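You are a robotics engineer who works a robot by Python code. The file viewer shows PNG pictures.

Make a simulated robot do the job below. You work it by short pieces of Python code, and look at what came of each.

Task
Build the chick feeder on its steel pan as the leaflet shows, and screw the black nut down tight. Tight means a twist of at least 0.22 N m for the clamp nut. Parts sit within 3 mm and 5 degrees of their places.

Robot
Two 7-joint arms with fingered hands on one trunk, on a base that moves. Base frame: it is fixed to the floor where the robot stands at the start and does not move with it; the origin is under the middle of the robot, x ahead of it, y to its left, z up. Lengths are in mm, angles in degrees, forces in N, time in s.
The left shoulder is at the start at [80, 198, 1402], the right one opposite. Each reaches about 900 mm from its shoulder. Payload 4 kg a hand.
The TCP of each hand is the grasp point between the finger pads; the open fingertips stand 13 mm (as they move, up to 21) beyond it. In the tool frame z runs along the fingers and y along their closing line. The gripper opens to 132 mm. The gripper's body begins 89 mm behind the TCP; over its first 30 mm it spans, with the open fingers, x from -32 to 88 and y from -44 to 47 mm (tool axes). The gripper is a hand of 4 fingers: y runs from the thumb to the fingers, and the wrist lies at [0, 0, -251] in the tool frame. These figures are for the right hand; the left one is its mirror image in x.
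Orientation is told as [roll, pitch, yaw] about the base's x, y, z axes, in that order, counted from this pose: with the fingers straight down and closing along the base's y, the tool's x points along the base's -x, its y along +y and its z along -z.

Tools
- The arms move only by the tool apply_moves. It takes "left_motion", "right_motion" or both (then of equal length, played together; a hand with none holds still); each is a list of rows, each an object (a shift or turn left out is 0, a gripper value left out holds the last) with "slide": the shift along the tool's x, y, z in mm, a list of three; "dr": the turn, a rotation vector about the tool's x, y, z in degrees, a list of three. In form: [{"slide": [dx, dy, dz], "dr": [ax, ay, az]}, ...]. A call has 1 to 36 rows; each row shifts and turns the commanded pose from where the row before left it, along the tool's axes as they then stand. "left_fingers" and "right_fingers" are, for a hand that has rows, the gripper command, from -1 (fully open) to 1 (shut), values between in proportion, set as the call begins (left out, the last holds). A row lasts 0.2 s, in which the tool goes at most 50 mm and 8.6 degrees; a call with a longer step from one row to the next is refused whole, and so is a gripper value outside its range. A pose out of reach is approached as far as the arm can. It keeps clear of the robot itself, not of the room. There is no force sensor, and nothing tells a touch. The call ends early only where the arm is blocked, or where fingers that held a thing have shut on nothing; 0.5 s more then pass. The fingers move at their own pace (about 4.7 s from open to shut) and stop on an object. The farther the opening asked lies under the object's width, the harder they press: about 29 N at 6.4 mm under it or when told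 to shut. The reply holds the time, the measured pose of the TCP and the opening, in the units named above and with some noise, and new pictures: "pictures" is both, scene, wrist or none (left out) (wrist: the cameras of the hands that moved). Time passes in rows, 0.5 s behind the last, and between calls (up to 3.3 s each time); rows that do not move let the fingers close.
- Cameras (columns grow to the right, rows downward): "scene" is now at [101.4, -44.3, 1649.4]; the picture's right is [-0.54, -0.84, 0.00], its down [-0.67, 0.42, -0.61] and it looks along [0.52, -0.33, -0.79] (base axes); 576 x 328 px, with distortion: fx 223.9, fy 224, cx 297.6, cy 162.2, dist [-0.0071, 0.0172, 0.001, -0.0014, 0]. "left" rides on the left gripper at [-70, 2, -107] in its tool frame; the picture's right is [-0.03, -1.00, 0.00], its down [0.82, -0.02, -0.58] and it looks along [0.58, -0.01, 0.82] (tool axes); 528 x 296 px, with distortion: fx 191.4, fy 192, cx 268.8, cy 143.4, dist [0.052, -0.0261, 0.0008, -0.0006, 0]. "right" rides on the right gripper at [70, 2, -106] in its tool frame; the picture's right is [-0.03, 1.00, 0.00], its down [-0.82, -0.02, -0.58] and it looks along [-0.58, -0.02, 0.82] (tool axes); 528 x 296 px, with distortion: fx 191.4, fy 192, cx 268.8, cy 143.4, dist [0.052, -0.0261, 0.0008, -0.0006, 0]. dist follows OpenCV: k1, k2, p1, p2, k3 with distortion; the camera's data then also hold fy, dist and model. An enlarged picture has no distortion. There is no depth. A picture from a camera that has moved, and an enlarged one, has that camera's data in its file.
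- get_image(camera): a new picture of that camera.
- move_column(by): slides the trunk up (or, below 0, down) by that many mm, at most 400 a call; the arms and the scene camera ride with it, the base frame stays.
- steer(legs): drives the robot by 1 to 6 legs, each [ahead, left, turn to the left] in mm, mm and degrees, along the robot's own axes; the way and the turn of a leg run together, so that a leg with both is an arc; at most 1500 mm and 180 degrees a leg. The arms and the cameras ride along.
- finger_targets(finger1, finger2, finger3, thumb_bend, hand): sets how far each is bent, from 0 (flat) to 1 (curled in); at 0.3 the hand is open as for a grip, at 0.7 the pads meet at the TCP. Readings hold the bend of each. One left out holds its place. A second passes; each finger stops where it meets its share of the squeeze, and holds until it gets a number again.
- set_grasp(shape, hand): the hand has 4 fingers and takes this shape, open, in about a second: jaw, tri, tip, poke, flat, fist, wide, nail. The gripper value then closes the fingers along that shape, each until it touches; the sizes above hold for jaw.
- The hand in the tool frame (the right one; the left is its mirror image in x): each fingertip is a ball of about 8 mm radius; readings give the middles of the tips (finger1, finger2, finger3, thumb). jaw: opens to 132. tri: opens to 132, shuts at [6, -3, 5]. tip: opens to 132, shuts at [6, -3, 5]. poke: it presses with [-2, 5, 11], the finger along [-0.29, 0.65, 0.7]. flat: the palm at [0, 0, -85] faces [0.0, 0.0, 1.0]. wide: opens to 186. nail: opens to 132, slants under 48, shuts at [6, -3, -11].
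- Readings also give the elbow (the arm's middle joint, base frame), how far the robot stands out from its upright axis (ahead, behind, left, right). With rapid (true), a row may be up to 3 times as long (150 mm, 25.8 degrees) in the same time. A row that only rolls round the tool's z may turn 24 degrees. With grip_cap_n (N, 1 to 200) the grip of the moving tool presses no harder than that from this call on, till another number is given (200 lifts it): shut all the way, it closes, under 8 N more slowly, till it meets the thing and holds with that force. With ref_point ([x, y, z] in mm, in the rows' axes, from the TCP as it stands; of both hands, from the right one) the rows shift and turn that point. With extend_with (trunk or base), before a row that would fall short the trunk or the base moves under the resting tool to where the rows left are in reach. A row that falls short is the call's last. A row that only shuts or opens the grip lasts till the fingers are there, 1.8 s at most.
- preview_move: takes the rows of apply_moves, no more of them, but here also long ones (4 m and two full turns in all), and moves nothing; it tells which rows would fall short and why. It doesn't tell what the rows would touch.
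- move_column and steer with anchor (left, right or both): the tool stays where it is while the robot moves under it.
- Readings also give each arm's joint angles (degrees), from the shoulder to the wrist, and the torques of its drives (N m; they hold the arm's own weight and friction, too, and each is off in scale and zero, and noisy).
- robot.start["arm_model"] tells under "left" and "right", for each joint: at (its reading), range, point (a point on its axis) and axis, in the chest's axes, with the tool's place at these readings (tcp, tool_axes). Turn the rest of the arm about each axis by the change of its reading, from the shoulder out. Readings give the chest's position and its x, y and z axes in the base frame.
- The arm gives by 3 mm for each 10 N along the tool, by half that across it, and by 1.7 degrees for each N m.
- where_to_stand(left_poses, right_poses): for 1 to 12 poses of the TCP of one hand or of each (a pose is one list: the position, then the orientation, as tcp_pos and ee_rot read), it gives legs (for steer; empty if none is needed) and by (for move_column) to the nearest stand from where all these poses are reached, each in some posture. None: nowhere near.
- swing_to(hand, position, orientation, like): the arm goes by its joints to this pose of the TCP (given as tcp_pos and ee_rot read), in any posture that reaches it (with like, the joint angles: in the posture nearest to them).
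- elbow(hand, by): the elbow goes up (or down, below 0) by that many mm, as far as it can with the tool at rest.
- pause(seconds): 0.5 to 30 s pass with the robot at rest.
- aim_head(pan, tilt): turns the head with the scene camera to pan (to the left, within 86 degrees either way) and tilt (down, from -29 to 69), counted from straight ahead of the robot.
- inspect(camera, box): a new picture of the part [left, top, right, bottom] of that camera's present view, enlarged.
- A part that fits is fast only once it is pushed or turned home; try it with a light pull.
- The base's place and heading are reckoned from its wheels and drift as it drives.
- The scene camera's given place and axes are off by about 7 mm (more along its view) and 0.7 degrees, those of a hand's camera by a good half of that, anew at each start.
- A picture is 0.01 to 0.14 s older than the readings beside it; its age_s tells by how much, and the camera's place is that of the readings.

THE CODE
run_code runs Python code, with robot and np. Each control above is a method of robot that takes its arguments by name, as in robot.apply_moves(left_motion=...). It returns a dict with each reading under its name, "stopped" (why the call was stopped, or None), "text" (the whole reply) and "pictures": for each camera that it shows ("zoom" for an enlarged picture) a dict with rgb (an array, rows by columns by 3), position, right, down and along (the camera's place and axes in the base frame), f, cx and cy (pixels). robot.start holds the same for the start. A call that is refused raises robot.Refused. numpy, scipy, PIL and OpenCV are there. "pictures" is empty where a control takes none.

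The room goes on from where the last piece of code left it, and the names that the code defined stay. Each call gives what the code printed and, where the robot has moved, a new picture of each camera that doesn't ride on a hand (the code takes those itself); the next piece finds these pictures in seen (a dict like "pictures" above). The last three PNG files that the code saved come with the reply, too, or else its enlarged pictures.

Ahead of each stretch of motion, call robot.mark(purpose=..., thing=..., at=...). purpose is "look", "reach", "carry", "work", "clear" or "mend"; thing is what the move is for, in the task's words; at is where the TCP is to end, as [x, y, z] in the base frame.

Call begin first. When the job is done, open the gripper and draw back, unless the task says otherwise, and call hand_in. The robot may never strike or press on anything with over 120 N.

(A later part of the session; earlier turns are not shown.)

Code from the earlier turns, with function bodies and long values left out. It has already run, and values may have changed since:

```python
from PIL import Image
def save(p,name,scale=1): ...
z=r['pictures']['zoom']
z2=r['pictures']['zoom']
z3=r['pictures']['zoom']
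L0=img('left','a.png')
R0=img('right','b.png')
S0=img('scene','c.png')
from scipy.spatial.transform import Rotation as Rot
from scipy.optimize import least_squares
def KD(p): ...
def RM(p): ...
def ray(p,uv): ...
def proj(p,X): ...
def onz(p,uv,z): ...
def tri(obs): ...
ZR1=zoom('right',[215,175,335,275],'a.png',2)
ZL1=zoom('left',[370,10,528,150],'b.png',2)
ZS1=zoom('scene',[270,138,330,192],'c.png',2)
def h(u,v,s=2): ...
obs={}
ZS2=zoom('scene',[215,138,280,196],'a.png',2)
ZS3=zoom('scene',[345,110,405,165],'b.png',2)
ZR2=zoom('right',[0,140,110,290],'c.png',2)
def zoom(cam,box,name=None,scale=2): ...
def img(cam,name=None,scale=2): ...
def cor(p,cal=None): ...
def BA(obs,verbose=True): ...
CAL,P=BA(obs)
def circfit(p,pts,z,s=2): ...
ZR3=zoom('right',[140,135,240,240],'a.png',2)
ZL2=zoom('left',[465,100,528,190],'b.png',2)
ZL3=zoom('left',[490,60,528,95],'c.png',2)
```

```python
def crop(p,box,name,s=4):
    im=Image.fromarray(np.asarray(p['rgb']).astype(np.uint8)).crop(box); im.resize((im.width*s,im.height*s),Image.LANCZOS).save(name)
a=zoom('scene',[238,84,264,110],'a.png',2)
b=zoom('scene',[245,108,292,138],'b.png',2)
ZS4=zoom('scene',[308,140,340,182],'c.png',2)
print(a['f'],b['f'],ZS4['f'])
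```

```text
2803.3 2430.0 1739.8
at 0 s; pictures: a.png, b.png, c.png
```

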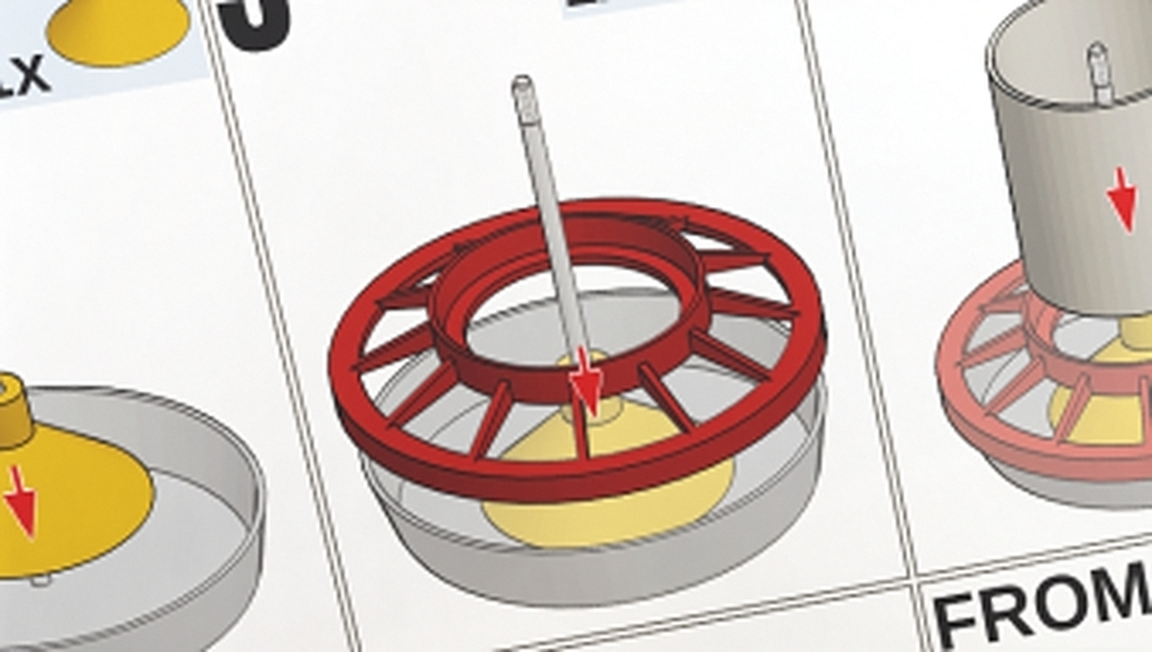

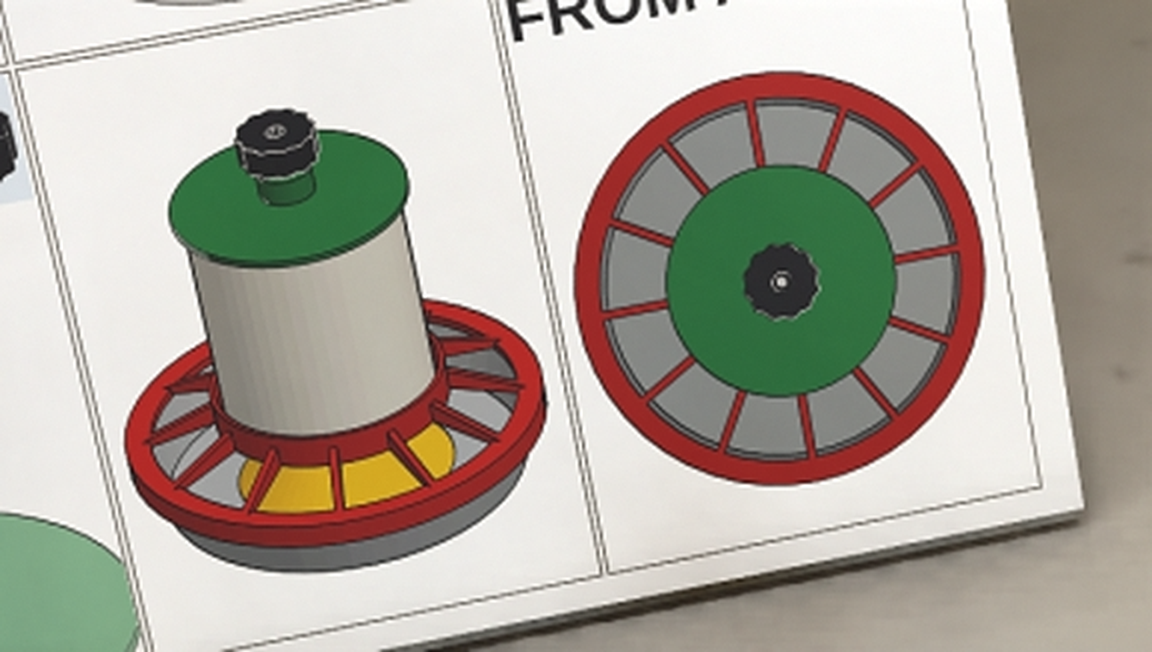

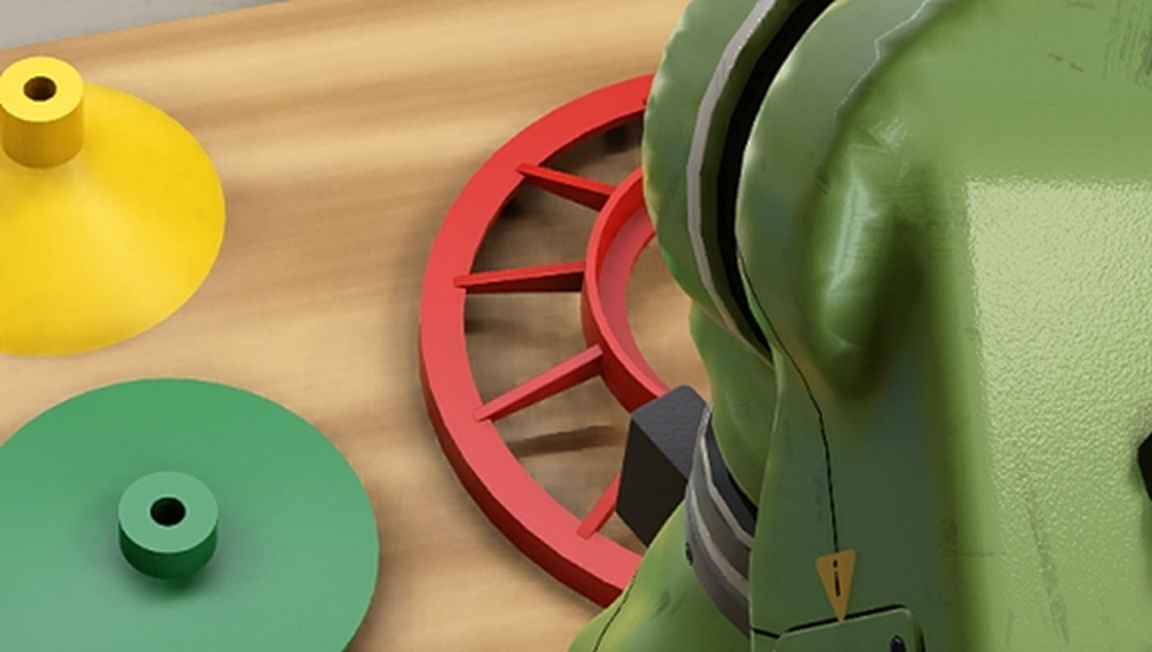

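```python
def fitc(data,c0,r0,fixxy=None):
    # data: list of (pic, pts in 2x pixel)
    def f(x):
        c=np.array([*(fixxy if fixxy is not None else x[:2]),x[2]]); res=[]
        for p,pts in data:
            X=np.atleast_2d(onz(cor(p),[h(*q) for q in pts],c[2]))
            res+=list(np.linalg.norm(X[:,:2]-c[:2],axis=1)-x[3])
        return np.r_[res,1e-3*(x-np.r_[c0,r0])]
    s=least_squares(f,np.r_[c0,r0]); return s.x,round(float(np.std(s.fun)),2)
o=fitc([(ZR3,[(300,75),(500,124),(640,220),(730,365),(680,480),(500,538)]),(ZL2,[(850,43),(650,145),(480,282),(397,440),(470,539),(620,549),(760,520)]),(ZS4,[(640,75),(500,150),(430,265),(440,400),(520,517),(615,591)])],[520,-500,880],100);print('outer top',o)
RC=o[0][:2]
print('rim inner',fitc([(ZR3,[(480,153),(600,230),(688,360),(672,435)]),(ZL2,[(880,62),(660,165),(500,295),(444,420),(480,505)]),(ZS4,[(590,127),(490,217),(466,340),(530,472)])],[*RC,880],88))
print('hub top outer',fitc([(ZR3,[(450,312),(520,358),(558,432),(520,500)]),(ZL2,[(1000,184),(850,240),(700,355),(645,450),(720,502),(900,472),(1030,412)]),(ZS4,[(620,187),(585,280),(610,343),(650,392)])],[*RC,895],55))
print('hub bottom outer',fitc([(ZR3,[(500,285),(560,345),(573,385)]),(ZL2,[(900,166),(760,228),(650,305),(591,405)])],[*RC,880],55,fixxy=RC))
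print('outer bottom',fitc([(ZR3,[(310,45),(520,99),(650,190),(725,290)]),(ZL2,[(820,2),(600,130),(450,265),(366,415)])],[*RC,868],100,fixxy=RC))
print('seat inner',fitc([(ZS4,[(650,241),(627,300),(650,355)]),(ZL2,[(760,447),(900,395),(1020,295)])],[*RC,885],45,fixxy=RC))
# spokes
for p,pts in ((ZS4,[(519,167),(457,282),(477,416),(583,535)]),(ZR3,[(541,174),(665,282),(697,387)]),(ZL2,[(1003,22),(764,107),(562,240),(451,373)])):
    X=onz(cor(p),[h(*q) for q in pts],o[0][2]+1)[:,:2]-RC
    print(np.degrees(np.arctan2(X[:,1],X[:,0])),np.linalg.norm(X,axis=1))
# bench edge
E=onz(cor(S0),[h(160,513),h(400,463),h(600,421),h(764,183),h(600,205),h(830,277)],859);print(E)
print(onz(cor(L0),[h(0,92),h(460,241),h(720,322)],859))
print('base',onz(cor(S0),[h(520,655),h(590,605),h(612,595),h(640,605),h(668,650)],250))
print('leaflet bottom',onz(cor(S0),[h(440,293),h(583,264)],859))
print('blue tray',onz(cor(ZS2),[h(237,72),h(250,505)],895),onz(cor(L0),[h(592,103)],895))
print('black tray',onz(cor(S0),[h(621,215),h(630,258),h(740,204)],890))
# thread
def onaxis(p,uv,xy):
    o,d=ray(cor(p),uv); t=((np.array(xy)-o[:2])@d[:2])/(d[:2]@d[:2]); return o+t*d
for uv in [(902,394),(836,370),(420,258)]: print(onaxis(ZL3,h(*uv),P['rodtip'][:2]))
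print(circfit(ZL3,[(805,435),(840,470),(940,432),(1000,340),(960,317),(860,357)],P['rodtip'][2]))
```

```text
outer top (array([ 507.13, -506.05,  879.81,  100.5 ]), 0.91)
rim inner (array([ 507.79, -507.19,  878.29,   89.02]), 1.18)
hub top outer (array([ 508.06, -508.35,  900.75,   57.52]), 0.74)
hub bottom outer (array([ 507.13, -506.05,  885.19,   55.16]), 0.56)
outer bottom (array([ 507.13, -506.05,  867.7 ,   99.96]), 1.61)
seat inner (array([ 507.13, -506.05,  889.28,   42.62]), 1.39)
[ 16.93  47.02  76.99 106.92] [90.91 90.87 91.6  92.49]
[136.61 106.53  77.26] [92.13 91.41 90.87]
[ 17.12  46.5   76.03 105.61] [92.41 92.86 92.79 92.55]
[[  670.18   459.69   859.  ]
 [  535.74    99.81   859.  ]
 [  408.94  -248.72   859.  ]
 [  783.67 -1069.09   859.  ]
 [  959.28  -605.77   859.  ]
 [  423.75  -925.88   859.  ]]
[[ 657.38  413.89  859.  ]
 [ 538.08   78.66  859.  ]
 [ 447.09 -190.53  859.  ]]
base [[ 223.82  107.31  250.  ]
 [ 218.31  -97.33  250.  ]
 [ 205.55 -159.42  250.  ]
 [ 146.21 -209.57  250.  ]
 [  30.1  -212.65  250.  ]]
leaflet bottom [[ 887.95 -108.59  859.  ]
 [ 786.74 -443.21  859.  ]]
blue tray [[ 868.63 -100.48  895.  ]
 [ 668.91  -31.18  895.  ]] [663.   -26.53 895.  ]
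black tray [[ 860.4  -607.62  890.  ]
 [ 715.53 -534.06  890.  ]
 [ 724.14 -905.07  890.  ]]
[ 675.04 -159.21 1051.96]
[ 675.19 -159.24 1049.44]
[ 674.93 -159.19 1032.76]
(array([ 675.  , -159.34]), np.float64(3.08), 0.05)
at 0 s; pictures: none, as the robot has not moved
```

```python
R00=np.diag([-1.,1,-1])
def Rof(rpy): return Rot.from_euler('xyz',rpy,degrees=True).as_matrix()@R00
def rpyof(R): return Rot.from_matrix(R@R00.T).as_euler('xyz',degrees=True)
st=robot.start
Rl=Rof(st['left_ee_rot']);pl=np.array(st['left_tcp_pos'])
for uv,xx in (((155,272),-29),((215,197),-27),((268,195),-18),((282,322),9),((315,298),18),((838,208),-27),((790,208),-18),((770,328),9)):
    o,d=ray(cor(L0),h(*uv)); o=Rl.T@(o-pl); d=Rl.T@d; print(uv,o+d*(xx-o[0])/d[0])
AM=st['arm_model']
def FK(hand,q,allp=False):
    m=AM[hand]; R=np.eye(3); t=np.zeros(3); pts=[]
    for i in range(7):
        a=np.array(m['axis'][i]);a=a/np.linalg.norm(a); p=np.array(m['point'][i]); pts.append(R@p+t)
        Ri=Rot.from_rotvec(a*np.radians(q[i]-m['at'][i])).as_matrix()
        t=R@(p-Ri@p)+t; R=R@Ri
    out=(R@np.array(m['tcp'])+t,R@np.array(m['tool_axes']).T)
    return (*out,np.array(pts)) if allp else out
def IK(hand,pos,R,chest,q0,head=0):
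    Rc=Rot.from_euler('z',head,degrees=True).as_matrix()
    pos=Rc.T@(np.array(pos)-chest); R=Rc.T@R
    rg=np.array(AM[hand]['range']); q0=np.clip(q0,rg[:,0]+.01,rg[:,1]-.01)
    def f(q):
        p,Rq=FK(hand,q); return np.r_[p-pos,3*np.degrees(Rot.from_matrix(Rq@R.T).as_rotvec()),0.01*(q-q0)]
    s=least_squares(f,q0,bounds=(rg[:,0],rg[:,1])); return s.x,np.linalg.norm(s.fun[:6])
print(Rof([0,-26,20])[:,2])
poses=[('cone',[664,-360,912],[0,-27,20]),('cone up',[664,-360,1110],[0,-27,20]),('rod hi',[675,-159,1110],[0,-27,20]),('rod lo',[675,-159,907],[0,-27,20]),
('ring',[507,-506,900],[0,-26,-13]),('ring up',[560,-400,1100],[0,-26,0]),('ringlo',[675,-159,915],[0,-26,10]),('tube',[529,-703,965],[0,0,-30]),('tube mid',[600,-430,1170],[0,-20,0]),('tubehi0',[675,-159,1165],[0,0,10]),('tubehi',[675,-159,1165],[0,-15,10]),('lid',[540,-323,890],[0,0,0]),('nut',[425,-700,885],[0,0,-30]),('nut hi',[675,-159,1075],[0,0,0])]
for sh in ([60,-120,0],[20,-180,0],[0,-220,0],[40,-200,0]):
    print(sh); q=np.array(st['right_joint angles'])
    for n,p,e in poses:
        q,err=IK('right',p,Rof(e),np.array([3,0,1400.])+sh,q); print('  ',n,q.round(0),round(err,1))
```

```text
(155, 272) [-29.    72.05 -45.61]
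(215, 197) [-27.    88.39  -6.47]
(268, 195) [-18.    91.38  17.34]
(282, 322) [  9.   79.2 -15. ]
(315, 298) [18.   83.48  9.03]
(838, 208) [-27.   -81.01  -4.19]
(790, 208) [-18.   -82.49  16.59]
(770, 328) [  9.   -71.08 -13.59]
[ 0.41  0.15 -0.9 ]
[60, -120, 0]
   cone [ 11.   7.  16.  82. 164.  98.  30.] 0.0
   cone up [ 11.   7.  45.  80. 142. 138.  14.] 0.0
   rod hi [-15.  12.  40.  79. 134. 131.  39.] 0.0
   rod lo [-16.   8.  21.  72. 156.  89.  59.] 0.0
   ring [ 32. -19.  26.  98. 159.  97.  42.] 0.0
   ring up [ 15. -23.  64.  91. 135. 138.  26.] 0.0
   ringlo [-18.   4.  32.  64. 150.  89.  72.] 0.0
   tube [ 45.  26.  38.  34. 138. 121.  33.] 0.0
   tube mid [ 17. -11.  87.  56. 126. 147.  17.] 0.0
   tubehi0 [-16.  38.  56.  22. 113. 156.  29.] 0.0
   tubehi [-17.  20.  60.  47. 118. 148.  36.] 0.0
   lid [  1. -11.  46.  66. 136. 126.  45.] 0.0
   nut [ 53.   9.  37.  50. 140. 117.  27.] 0.0
   nut hi [-16.  32.  44.  35. 123. 144.  49.] 0.0
[20, -180, 0]
   cone [  3.   9.  26.  66. 164.  90.  40.] 0.0
   cone up [  3.   9.  51.  66. 146. 126.  27.] 0.0
   rod hi [-21.  20.  43.  60. 140. 118.  51.] 0.0
   rod lo [-21.  19.  23.  53. 157.  80.  68.] 0.0
   ring [ 19. -21.  34.  91. 155.  93.  56.] 0.0
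   ring up [  4. -19.  67.  82. 134. 131.  39.] 0.0
   ringlo [-23.  19.  28.  49. 150.  82.  80.] 0.0
   tube [ 37.  22.  46.  29. 139. 120.  42.] 0.0
   tube mid [  7.  -5.  86.  48. 129. 140.  30.] 0.0
   tubehi0 [-21.  60.  29.  19. 127. 139.  47.] 0.0
   tubehi [-22.  37.  44.  41. 125. 137.  49.] 0.0
   lid [ -7.   1.  38.  61. 137. 124.  54.] 0.0
   nut [ 45.   4.  37.  56. 139. 121.  34.] 0.0
   nut hi [-21.  56.  17.  30. 133. 130.  64.] 0.0
[0, -220, 0]
   cone [ -2.  13.  25.  61. 163.  86.  46.] 0.0
   cone up [ -2.  13.  49.  62. 146. 122.  33.] 0.0
   rod hi [-24.  29.  38.  52. 142. 112.  57.] 0.0
   rod lo [-24.  29.  17.  44. 157.  75.  74.] 0.0
   ring [ 11. -18.  32.  91. 151.  93.  64.] 0.0
   ring up [ -3. -13.  64.  80. 131. 131.  44.] 0.0
   ringlo [-26.  31.  19.  41. 151.  77.  86.] 0.0
   tube [ 33.  19.  49.  29. 139. 120.  47.] 0.0
   tube mid [  2.  -0.  84.  44. 129. 137.  37.] 0.0
   tubehi0 [-23.  91. -11.  19. 138. 121.  62.] 1.0
   tubehi [-25.  56.  11.  55. 124. 138.  51.] 0.0
   lid [-12.  20.   6.  77. 133. 129.  55.] 0.0
   nut [ 39.  15.   8.  81. 132. 131.  33.] 0.0
   nut hi [-23.  83. -12.  19. 145. 109.  79.] 3.3
[40, -200, 0]
   cone [  0.   3.  29.  69. 163.  91.  43.] 0.0
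   cone up [  0.   3.  56.  68. 144. 127.  29.] 0.0
   rod hi [-24.  17.  46.  60. 138. 119.  53.] 0.0
   rod lo [-24.  15.  26.  54. 155.  81.  71.] 0.0
   ring [ 17. -27.  36.  94. 154.  93.  59.] 0.0
   ring up [  1. -26.  71.  84. 133. 131.  42.] 0.0
   ringlo [-26.  15.  31.  50. 149.  84.  83.] 0.0
   tube [ 37.  12.  55.  32. 137. 123.  41.] 0.0
   tube mid [  5. -12.  91.  50. 127. 141.  31.] 0.0
   tubehi0 [-23.  55.  36.  19. 124. 143.  47.] 0.0
   tubehi [-25.  34.  49.  40. 123. 138.  50.] 0.0
   lid [-10.  -4.  41.  63. 136. 125.  56.] 0.0
   nut [ 45.  -4.  43.  59. 138. 122.  33.] 0.0
   nut hi [-23.  50.  23.  32. 131. 134.  64.] 0.0
at 0 s; pictures: none, as the robot has not moved
```

```python
from PIL import ImageDraw
def over(p,name,curves=(),balls=(),s=2,box=None,raw=False):
    q=p if raw else cor(p)
    im=Image.fromarray(np.asarray(p['rgb']).astype(np.uint8)); im=im.resize((im.width*s,im.height*s),Image.LANCZOS); d=ImageDraw.Draw(im)
    for C in curves:
        uv=(np.atleast_2d(proj(q,C))+.5)*s-.5
        for u,v in uv: d.ellipse([u-.8,v-.8,u+.8,v+.8],fill=(0,255,255))
    for X,r in balls:
        X=np.array(X,float); n=X-q['position']; n/=np.linalg.norm(n); a=np.cross(n,[.3,.2,1]); a/=np.linalg.norm(a); b=np.cross(n,a)
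        t=np.linspace(0,2*np.pi,30); uv=(proj(q,X+r*(np.outer(np.cos(t),a)+np.outer(np.sin(t),b)))+.5)*s-.5
        d.line([tuple(x) for x in uv],fill=(255,0,255))
    if box: im=im.crop([b*s for b in box])
    im.save(name)
def circ(c,r,n=72):
    t=np.linspace(0,2*np.pi,n,endpoint=False); return np.array(c,float)+r*np.c_[np.cos(t),np.sin(t),0*t]
def pose(r,hand): return np.array(r[hand+'_tcp_pos'],float),Rof(r[hand+'_ee_rot'])
def tips(r,hand):
    p,R=pose(r,hand); return p+np.array(r[hand+'_fingertips'])@R.T
over(L0,'a.png',balls=[(t,8) for t in tips(st,'left')])
ZS5=zoom('scene',[170,115,230,170]); over(ZS5,'b.png',balls=[(t,8) for t in tips(st,'left')])
ZS6=zoom('scene',[295,165,355,228]); over(ZS6,'c.png',balls=[(t,8) for t in tips(st,'right')])
print(ZS6['r'])
```

```text
{'stopped': None, '5.18 times; it has an f, cx and cy of its own': ''}
at 0 s; pictures: a.png, b.png, c.png
```

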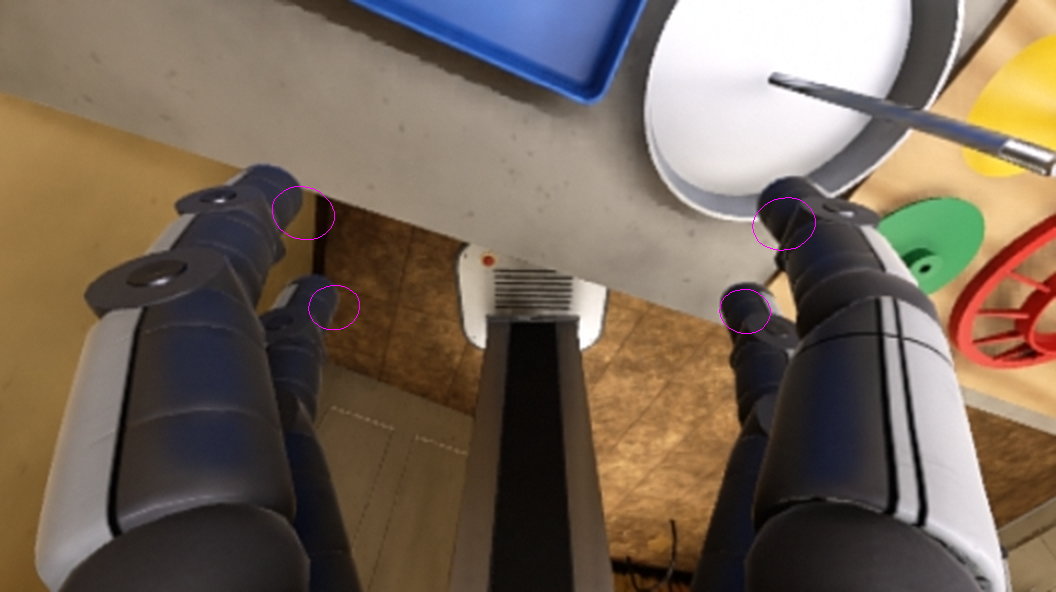

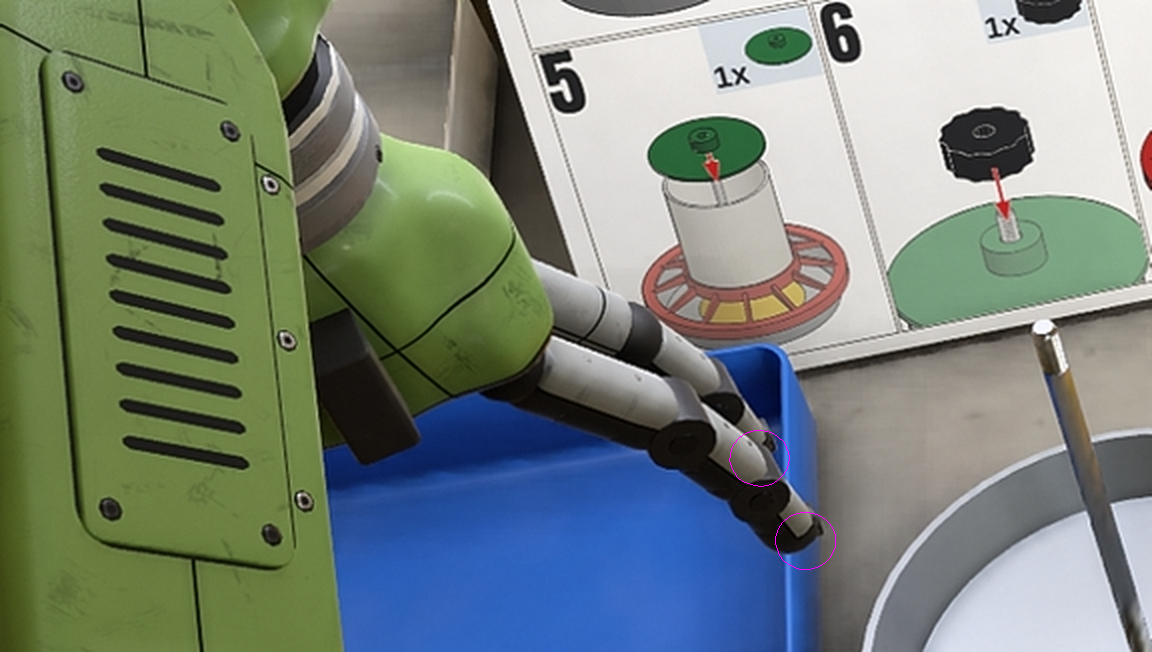

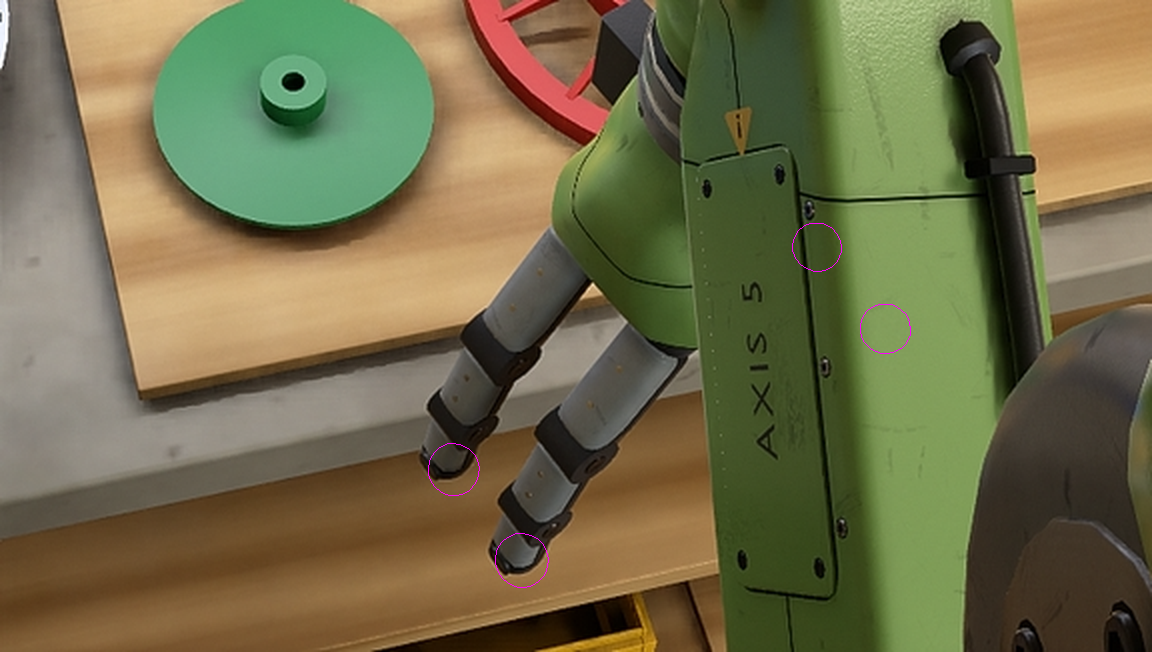

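```python
FL1=zoom('left',[90,70,200,180]);FL2=zoom('left',[335,75,445,185])
FR1=zoom('right',[100,85,210,195]);FR2=zoom('right',[330,75,440,185])
def enh(p,g=0.5):
    q=dict(p); q['rgb']=(255*(np.asarray(p['rgb'])/255.)**g).astype(np.uint8); return q
def pair(ps,name,x0=130,x1=400,s=3):
    ims=[np.asarray(enh(p)['rgb'])[:,x0:x1] for p in ps]; im=Image.fromarray(np.concatenate(ims,1)); im.resize((im.width*s,im.height*s),Image.LANCZOS).save(name)
pair([FL1,FL2],'a.png');pair([FR1,FR2],'b.png')
```

```text
at 0 s; pictures: a.png, b.png
```

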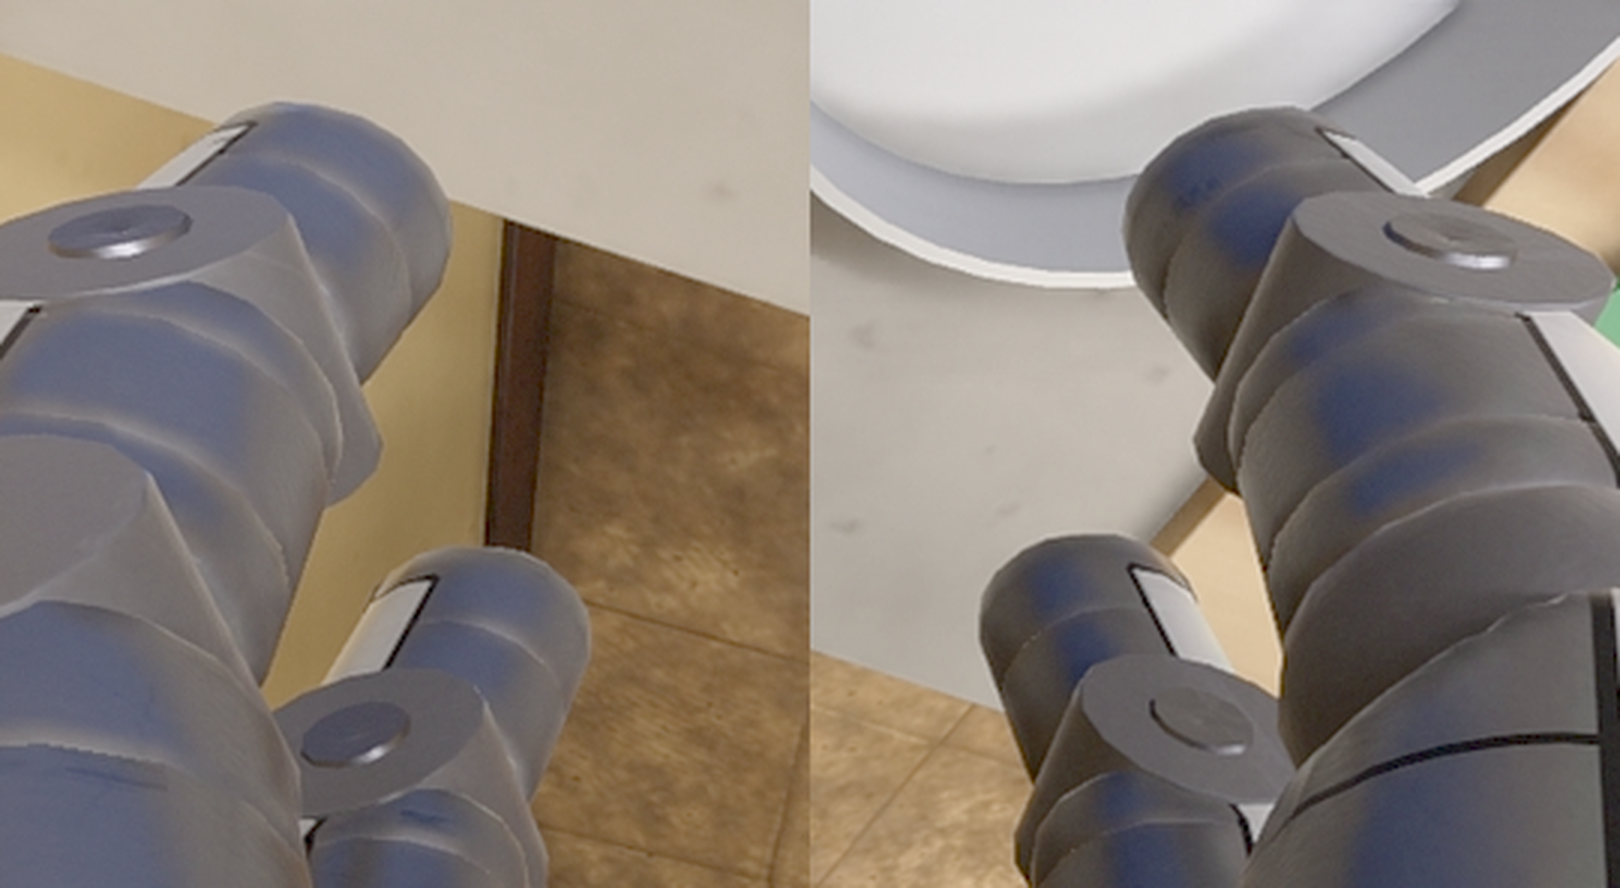

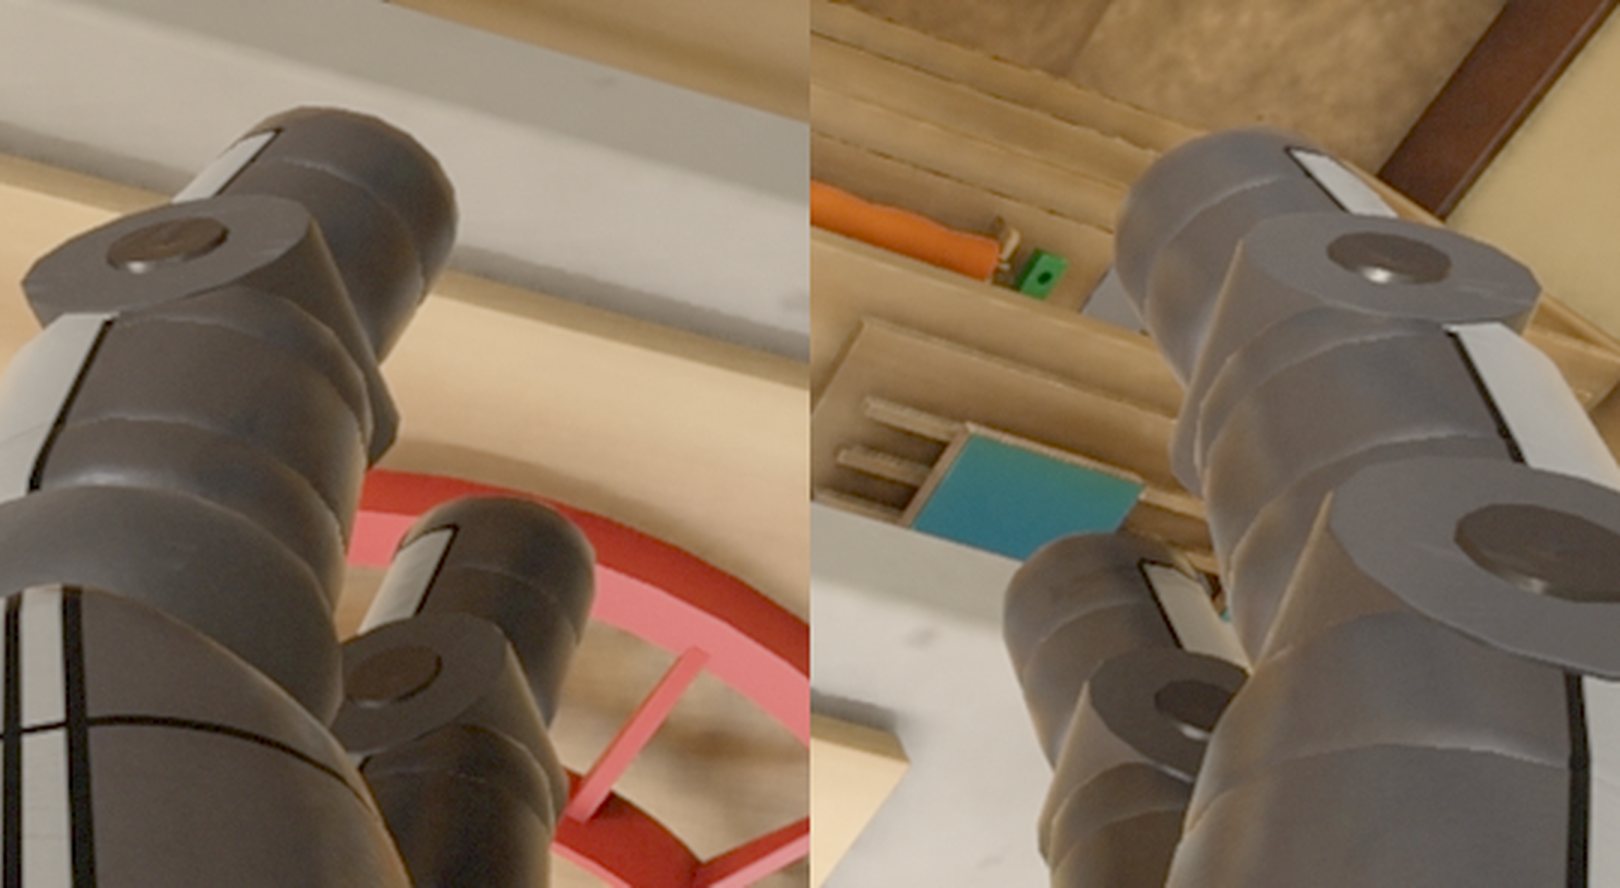

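```python
def pp(pts,second): return [[(u-(810 if second else 0)+.5)/3-.5+130,(v+.5)/3-.5] for u,v in pts]
FT=[(FL1,'left',0,pp([(275,102),(330,110),(385,135),(428,170),(452,215),(446,262)],0)),
(FL1,'left',1,pp([(420,553),(490,546),(550,562),(585,600),(590,645)],0)),
(FL2,'left',3,pp([(1295,107),(1230,113),(1170,142),(1130,190),(1123,230)],1)),
(FL2,'left',2,pp([(1130,537),(1060,535),(1005,563),(980,610),(984,655)],1)),
(FR1,'right',3,pp([(300,107),(360,112),(420,145),(452,190),(456,230)],0)),
(FR1,'right',2,pp([(440,503),(500,495),(560,512),(592,555),(594,595)],0)),
(FR2,'right',0,pp([(1280,132),(1220,130),(1160,160),(1120,210),(1117,260)],1)),
(FR2,'right',1,pp([(1130,533),(1070,535),(1020,565),(1003,610)],1))]
NOM={'right':np.array([[18,74,5],[-18,74,5],[-18,-74,5],[18,-74,5.]])}; NOM['left']=NOM['right']*[-1,1,1]
def f(x,show=False):
    cal={'left':x[:6],'right':x[6:12]}; res=list(x[:6]/[4,4,6,.4,.4,.4])+list(x[6:12]/[4,4,6,.4,.4,.4])+list(x[12:15]/[3,3,1])
    for p,hd,i,pts in FT:
        t=NOM[hd][i]+[0,np.sign(NOM[hd][i][1])*x[12],x[13]]; p0,R=pose(st,hd); X=p0+R@t
        o,d=ray(cor(p,cal),pts); e=np.linalg.norm(np.cross(d,X-o),axis=1)-8-x[14]
        if show: print(hd,i,e)
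        res+=list(e/0.4)
    return res
s=least_squares(f,np.zeros(15)); f(s.x,True); print(s.x); print(np.sqrt(np.diag(np.linalg.inv(s.jac.T@s.jac))))
for hd,p in(('left',L0),('right',R0)):
    p0,R=pose(st,hd); print(R.T@(p['position']-p0),(R.T@RM(p)).T)
print(robot.get_image(camera='right')['text'])
```

```text
left 0 [ 0.13 -0.15 -0.25  0.01  0.16 -0.22]
left 1 [ 0.21 -0.27  0.15  0.25 -0.05]
left 3 [-0.02 -0.08  0.07  0.18 -0.04]
left 2 [ 0.14 -0.12 -0.02 -0.04 -0.07]
right 3 [ 0.12 -0.01 -0.06 -0.01 -0.16]
right 2 [ 0.14 -0.32  0.07  0.18  0.17]
right 0 [-0.08  0.14  0.03  0.08 -0.26]
right 1 [-0.14 -0.07  0.2   0.03]
[ 4.18  3.61 11.41 -0.13 -0.01  0.25  1.56 -1.21  0.42 -0.    0.03  0.2  -0.85 -1.65  0.13]
[0.92 1.47 1.96 0.34 0.32 0.11 0.97 1.5  1.97 0.34 0.33 0.11 0.47 2.32 0.24]
[ -70.92    3.49 -107.33] [[-0.02 -1.    0.  ]
 [ 0.82 -0.02 -0.58]
 [ 0.58 -0.01  0.82]]
[  67.91    1.29 -106.92] [[-0.03  1.    0.  ]
 [-0.82 -0.02 -0.58]
 [-0.58 -0.02  0.82]]
taken
at 0 s; pictures: none, as the robot has not moved
```

```python
from scipy.spatial.transform import Slerp
LAST=dict(st); LOG=[]
CMD={hd:(pose(st,hd)[0],Rof([0,0,0])) for hd in('left','right')}
def rep(r,hands=('left','right')):
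    global LAST
    LAST=r; LOG.append(({k:v for k,v in r.items() if k!='pictures'},{k:(v[0].copy(),v[1].copy()) for k,v in CMD.items()}))
    print('t',r['time'],'stopped',r['stopped'],'chest',r['chest position'])
    for hd in hands:
        print(hd,r[hd+'_tcp_pos'],r[hd+'_ee_rot'],'| cmd',CMD[hd][0],rpyof(CMD[hd][1]),'gap',r[hd+'_finger_gap'])
        print('   q',r[hd+'_joint angles'],'tau',r[hd+'_joint torques']); print('   tips',r[hd+'_fingertips'])
def path(p0,R0,wps,v=40,w=7,blend=30,ease=True,roll=None):
    Ps=[np.array(p0,float)]+[np.array(a[0],float) for a in wps]; Rs=[R0]
    for a in wps: Rs.append(Rs[-1] if a[1] is None else (Rof(a[1]) if np.shape(a[1])==(3,) else a[1]))
    vs=[(a[2] if len(a)>2 else v) for a in wps]
    T=[0]
    for i in range(len(wps)):
        T.append(T[-1]+max(np.linalg.norm(Ps[i+1]-Ps[i])/vs[i],np.degrees(Rot.from_matrix(Rs[i].T@Rs[i+1]).magnitude())/w,1e-3))
    T=np.array(T); Ps=np.array(Ps); sl=Slerp(T,Rot.from_matrix(Rs))
    W=(min(2.0,T[-1]) if ease else 0)   # moving average: rounds corners, eases ends
    n=max(1,int(np.ceil(T[-1]+W-1e-6))); out=[]
    for k in range(1,n+1):
        t=np.clip(k*(T[-1]+W)/n-np.linspace(0,W,21),0,T[-1])
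        out.append((np.array([np.interp(t,T,Ps[:,j]).mean() for j in range(3)]),sl(t).mean().as_matrix()))
    return out
def torows(p,R,poses):
    rows=[]
    for p1,R1 in poses:
        rows.append({'slide':[float(x) for x in R.T@(p1-p)],'dr':[float(x) for x in np.degrees(Rot.from_matrix(R.T@R1).as_rotvec())]}); p,R=p1,R1
    return rows
def prev(hand,wps,**k):
    rows=torows(*CMD[hand],path(*CMD[hand],wps,**k)); r=robot.preview_move(**{hand+'_motion':rows}); print(len(rows),r['text'])
def go(hand,wps,fingers=None,cap=None,hold=0,**k):
    ps=path(*CMD[hand],wps,**k) if wps else []; rows=torows(*CMD[hand],ps)+[{'slide':[0,0,0]}]*hold
    a={hand+'_motion':rows}
    if fingers is not None: a[hand+'_fingers']=float(fingers)
    if cap is not None: a['grip_cap_n']=cap
    r=robot.apply_moves(**a)
    if ps: CMD[hand]=ps[-1]
    rep(r,[hand])
    if r['stopped']: print(r['text'])
    return r
def gv(gap): return 1-2*gap/132
SH=np.array([60,-130,0.])
LW=np.array([646,5,1002.]); LR=[0,40,100]
print(IK('left',LW,Rof(LR),np.array([3,0,1400.])+SH,np.array(st['left_joint angles'])))
prev('left',[(LW-SH,LR)])
```

```text
(array([ 10.11,  35.32, -12.13,  89.26, 164.  , 141.52, -41.22]), np.float64(12.43507038219925))
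18 left hand would fall short: row 16, 17 (row 16: joint 5 at its end (1 is at the shoulder); short by 7.0 mm and 5.0 degrees; another posture of the arm reaches the last pose; with extend_with the robot looks for a place from which the rows are in reach)
left fingertips at the last pose, as now bent (base frame): [[510.0, 134.0, 988.0], [515.0, 107.0, 1011.0], [661.0, 133.0, 1012.0], [656.0, 160.0, 988.0]]
at 0 s; pictures: scene
```

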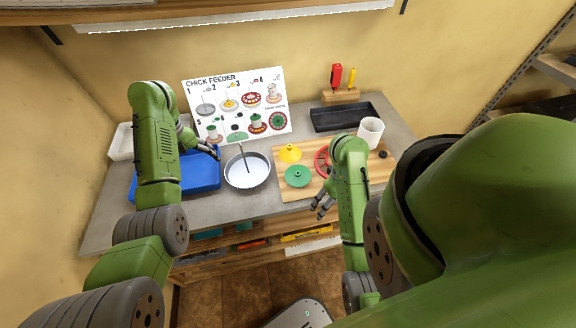

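```python
rod=np.array([675,-159.])
for az in (90,100,115,130,145):
    for tilt in (25,30,35,40):
        u=np.array([np.cos(np.radians(az)),np.sin(np.radians(az))])
        p=np.r_[rod+165*u,1000]
        out=[]
        for pp_ in (p,np.r_[rod+95*u,905]):
            q,e=IK('left',pp_,Rof([0,tilt,az]),np.array([3,0,1400.])+SH,np.array(st['left_joint angles'])); out+=[q.round(0),round(e,1)]
        print(az,tilt,*out)
```

```text
90 25 [  5.  44. -12.  78. 151. 142. -51.] 0.0 [ -4.  42. -12.  65. 164. 115. -32.] 9.7
90 30 [  7.  44. -12.  76. 158. 140. -50.] 0.0 [ -3.  42. -12.  66. 164. 117. -34.] 23.1
90 35 [  9.  44. -12.  73. 164. 138. -50.] 0.2 [ -3.  42. -12.  67. 164. 119. -35.] 36.4
90 40 [  9.  45. -12.  71. 164. 140. -53.] 12.1 [ -2.  42. -12.  67. 164. 122. -37.] 49.6
100 25 [  5.  35. -10.  91. 149. 145. -41.] 0.0 [ -4.  35. -12.  77. 164. 115. -21.] 7.2
100 30 [  7.  34. -11.  91. 157. 142. -40.] 0.0 [ -4.  35. -12.  78. 164. 116. -22.] 21.2
100 35 [  9.  34. -12.  90. 164. 139. -39.] 0.4 [ -3.  35. -12.  78. 164. 118. -23.] 35.1
100 40 [ 10.  35. -12.  89. 164. 141. -41.] 13.2 [ -3.  35. -12.  79. 164. 120. -25.] 49.0
115 25 [  2.  24.  -9. 108. 148. 144. -23.] 0.0 [ -6.  26. -12.  90. 164. 111.  -2.] 3.5
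115 30 [  5.  22.  -9. 109. 157. 138. -20.] 0.0 [ -6.  25. -12.  92. 164. 111.  -2.] 17.8
115 35 [  7.  22. -12. 110. 164. 134. -18.] 2.6 [ -6.  24. -12.  94. 164. 112.  -2.] 32.1
115 40 [  8.  22. -12. 110. 164. 136. -19.] 16.7 [ -6.  24. -12.  95. 164. 112.  -1.] 46.4
130 25 [ -3.  14.  -8. 121. 146. 138.  -1.] 0.0 [-10.  19. -13. 100. 162. 106.  19.] 0.0
130 30 [ -1.  11.  -8. 122. 156. 130.   3.] 0.0 [-10.  17. -12. 102. 164. 103.  20.] 9.7
130 35 [  1.  11. -12. 125. 164. 123.   6.] 0.6 [-11.  15. -12. 104. 164. 100.  22.] 22.9
130 40 [  1.  10. -12. 126. 164. 123.   7.] 14.9 [-12.  14. -12. 106. 164.  97.  25.] 35.9
145 25 [-13.   8.  -8. 129. 141. 133.  24.] 0.0 [-17.  15. -12. 106. 156. 102.  41.] 0.0
145 30 [-12.   4.  -8. 131. 149. 123.  29.] 0.0 [-16.  11. -13. 108. 161.  94.  43.] 0.0
145 35 [-10.   1.  -9. 133. 157. 113.  33.] 0.0 [-16.   8. -12. 110. 164.  88.  46.] 5.1
145 40 [ -9.  -1. -12. 135. 164. 103.  36.] 0.6 [-18.   6. -12. 111. 164.  82.  50.] 14.7
at 0 s; pictures: none, as the robot has not moved
```

```python
az=110;u=np.array([np.cos(np.radians(az)),np.sin(np.radians(az))])
LW=np.r_[rod+182*u,1002]; LR=[0,29,az]
rows=torows(*CMD['left'],path(*CMD['left'],[(LW-SH,LR)],w=8))
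t=robot.preview_move(left_motion=rows)['text']; print(t)
if 'fall short' not in t:
    robot.mark(purpose='clear',thing='rod of the steel pan (left hand waits beside the pan)',at=list(LW-SH))
    go('left',[(LW-SH,LR)],w=8)
    L1=img('left','a.png')
    p0,R=pose(LAST,'left'); print(R.T@(L1['position']-p0),CMD['left'][1].T@(L1['position']-CMD['left'][0]))
```

```text
every row is in reach
left fingertips at the last pose, as now bent (base frame): [[478.0, 131.0, 991.0], [489.0, 102.0, 1008.0], [628.0, 152.0, 1008.0], [617.0, 182.0, 991.0]]
t 4.5 stopped None chest [2.0, -0.5, 1401.8]
left [550.6, 143.6, 1002.8] [0.0, 29.2, 110.2] | cmd [ 552.75  142.02 1002.  ] [ -0.  29. 110.] gap 132.0
   q [8.1, 24.4, -8.1, 104.6, 153.2, 144.6, -31.6] tau [-1.21, 14.15, 7.61, 4.89, 0.52, 0.12, 0.13]
   tips [[-17.5, 73.9, 5.1], [18.2, 74.2, 4.0], [17.5, -74.3, 5.4], [-17.7, -74.0, 4.4]]
[ -70.49    0.23 -107.1 ] [ -72.41    2.11 -108.62]
at 4 s; pictures: scene, a.png
```

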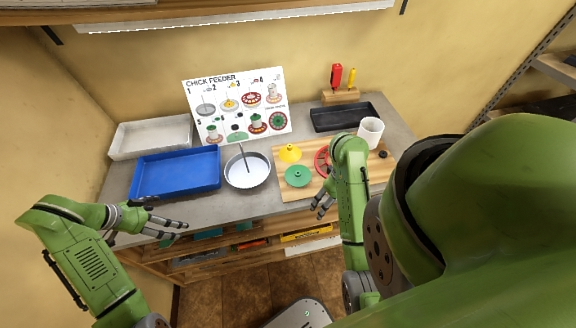

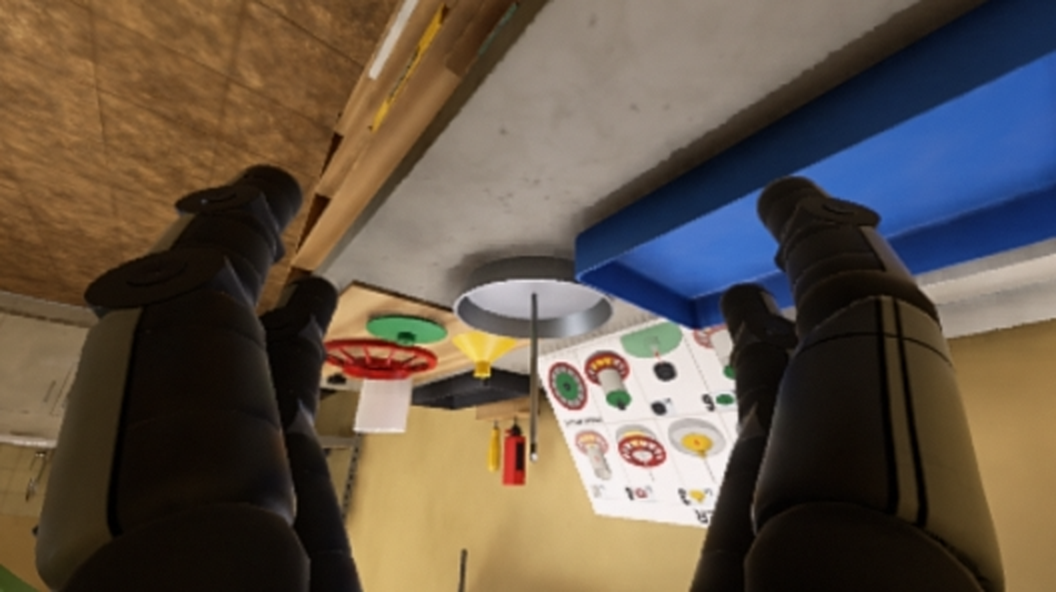

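```python
ZL4=zoom('left',[170,135,300,240],'a.png',3)
ZL5=zoom('left',[160,150,265,220],'b.png',3)
rL1=LAST
robot.mark(purpose='reach',thing='parts of the chick feeder (stand from which all are in reach)',at=[379,-458,986])
r=robot.steer(legs=[[60,-130,0]]); print(r['text'])
for hd in CMD: CMD[hd]=(CMD[hd][0]+SH,CMD[hd][1])
rep(r)
```

```text
time: 6.4
left_tcp_pos: [610.2, 15.2, 1003.1]
left_ee_rot: [0.0, 29.0, 110.3]
left_finger_gap: 132.0
left_shape: jaw
left_bend: [0.3, 0.3, 0.3, 0.3]
left_fingertips: [[-17.5, 73.9, 5.1], [18.2, 74.2, 4.0], [17.5, -74.3, 5.4], [-17.7, -74.0, 4.4]]
left_joint angles: [8.1, 24.5, -8.1, 104.6, 153.1, 144.7, -31.7]
left_joint torques: [-0.31, 12.96, 8.4, 4.16, 0.39, 0.31, 0.03]
left_elbow: [288.0, 95.7, 1098.3]
right_tcp_pos: [382.1, -457.0, 987.2]
right_ee_rot: [0.2, 0.0, 0.1]
right_finger_gap: 131.7
right_shape: jaw
right_bend: [0.3, 0.3, 0.3, 0.3]
right_fingertips: [[18.1, 74.1, 5.0], [-17.7, 74.4, 5.0], [-17.9, -73.9, 4.8], [17.5, -72.8, 5.3]]
right_joint angles: [28.7, -40.1, 61.1, 96.7, 107.1, 162.7, -11.7]
right_joint torques: [0.73, 2.38, 8.99, 5.11, 0.12, -0.08, 0.0]
right_elbow: [123.1, -318.8, 1131.1]
trunk travel left (down, up): [-811.0, 29.0]
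robot x, y, heading: [60.5, -131.0, 0.2]
stands out: [641.0, 275.0, 312.0, 413.0]
chest position: [63.5, -130.9, 1401.0]
chest axes: [[1.0, 0.0026, -0.0028], [-0.0026, 1.0, 0.002], [0.0028, -0.002, 1.0]]
head pan, tilt: [-32.4, 51.9]
t 6.4 stopped None chest [63.5, -130.9, 1401.0]
left [610.2, 15.2, 1003.1] [0.0, 29.0, 110.3] | cmd [ 612.75   12.02 1002.  ] [ -0.  29. 110.] gap 132.0
   q [8.1, 24.5, -8.1, 104.6, 153.1, 144.7, -31.7] tau [-0.31, 12.96, 8.4, 4.16, 0.39, 0.31, 0.03]
   tips [[-17.5, 73.9, 5.1], [18.2, 74.2, 4.0], [17.5, -74.3, 5.4], [-17.7, -74.0, 4.4]]
right [382.1, -457.0, 987.2] [0.2, 0.0, 0.1] | cmd [ 379.2 -457.7  986.5] [0. 0. 0.] gap 131.7
   q [28.7, -40.1, 61.1, 96.7, 107.1, 162.7, -11.7] tau [0.73, 2.38, 8.99, 5.11, 0.12, -0.08, 0.0]
   tips [[18.1, 74.1, 5.0], [-17.7, 74.4, 5.0], [-17.9, -73.9, 4.8], [17.5, -72.8, 5.3]]
at 6 s; pictures: scene, a.png, b.png
```

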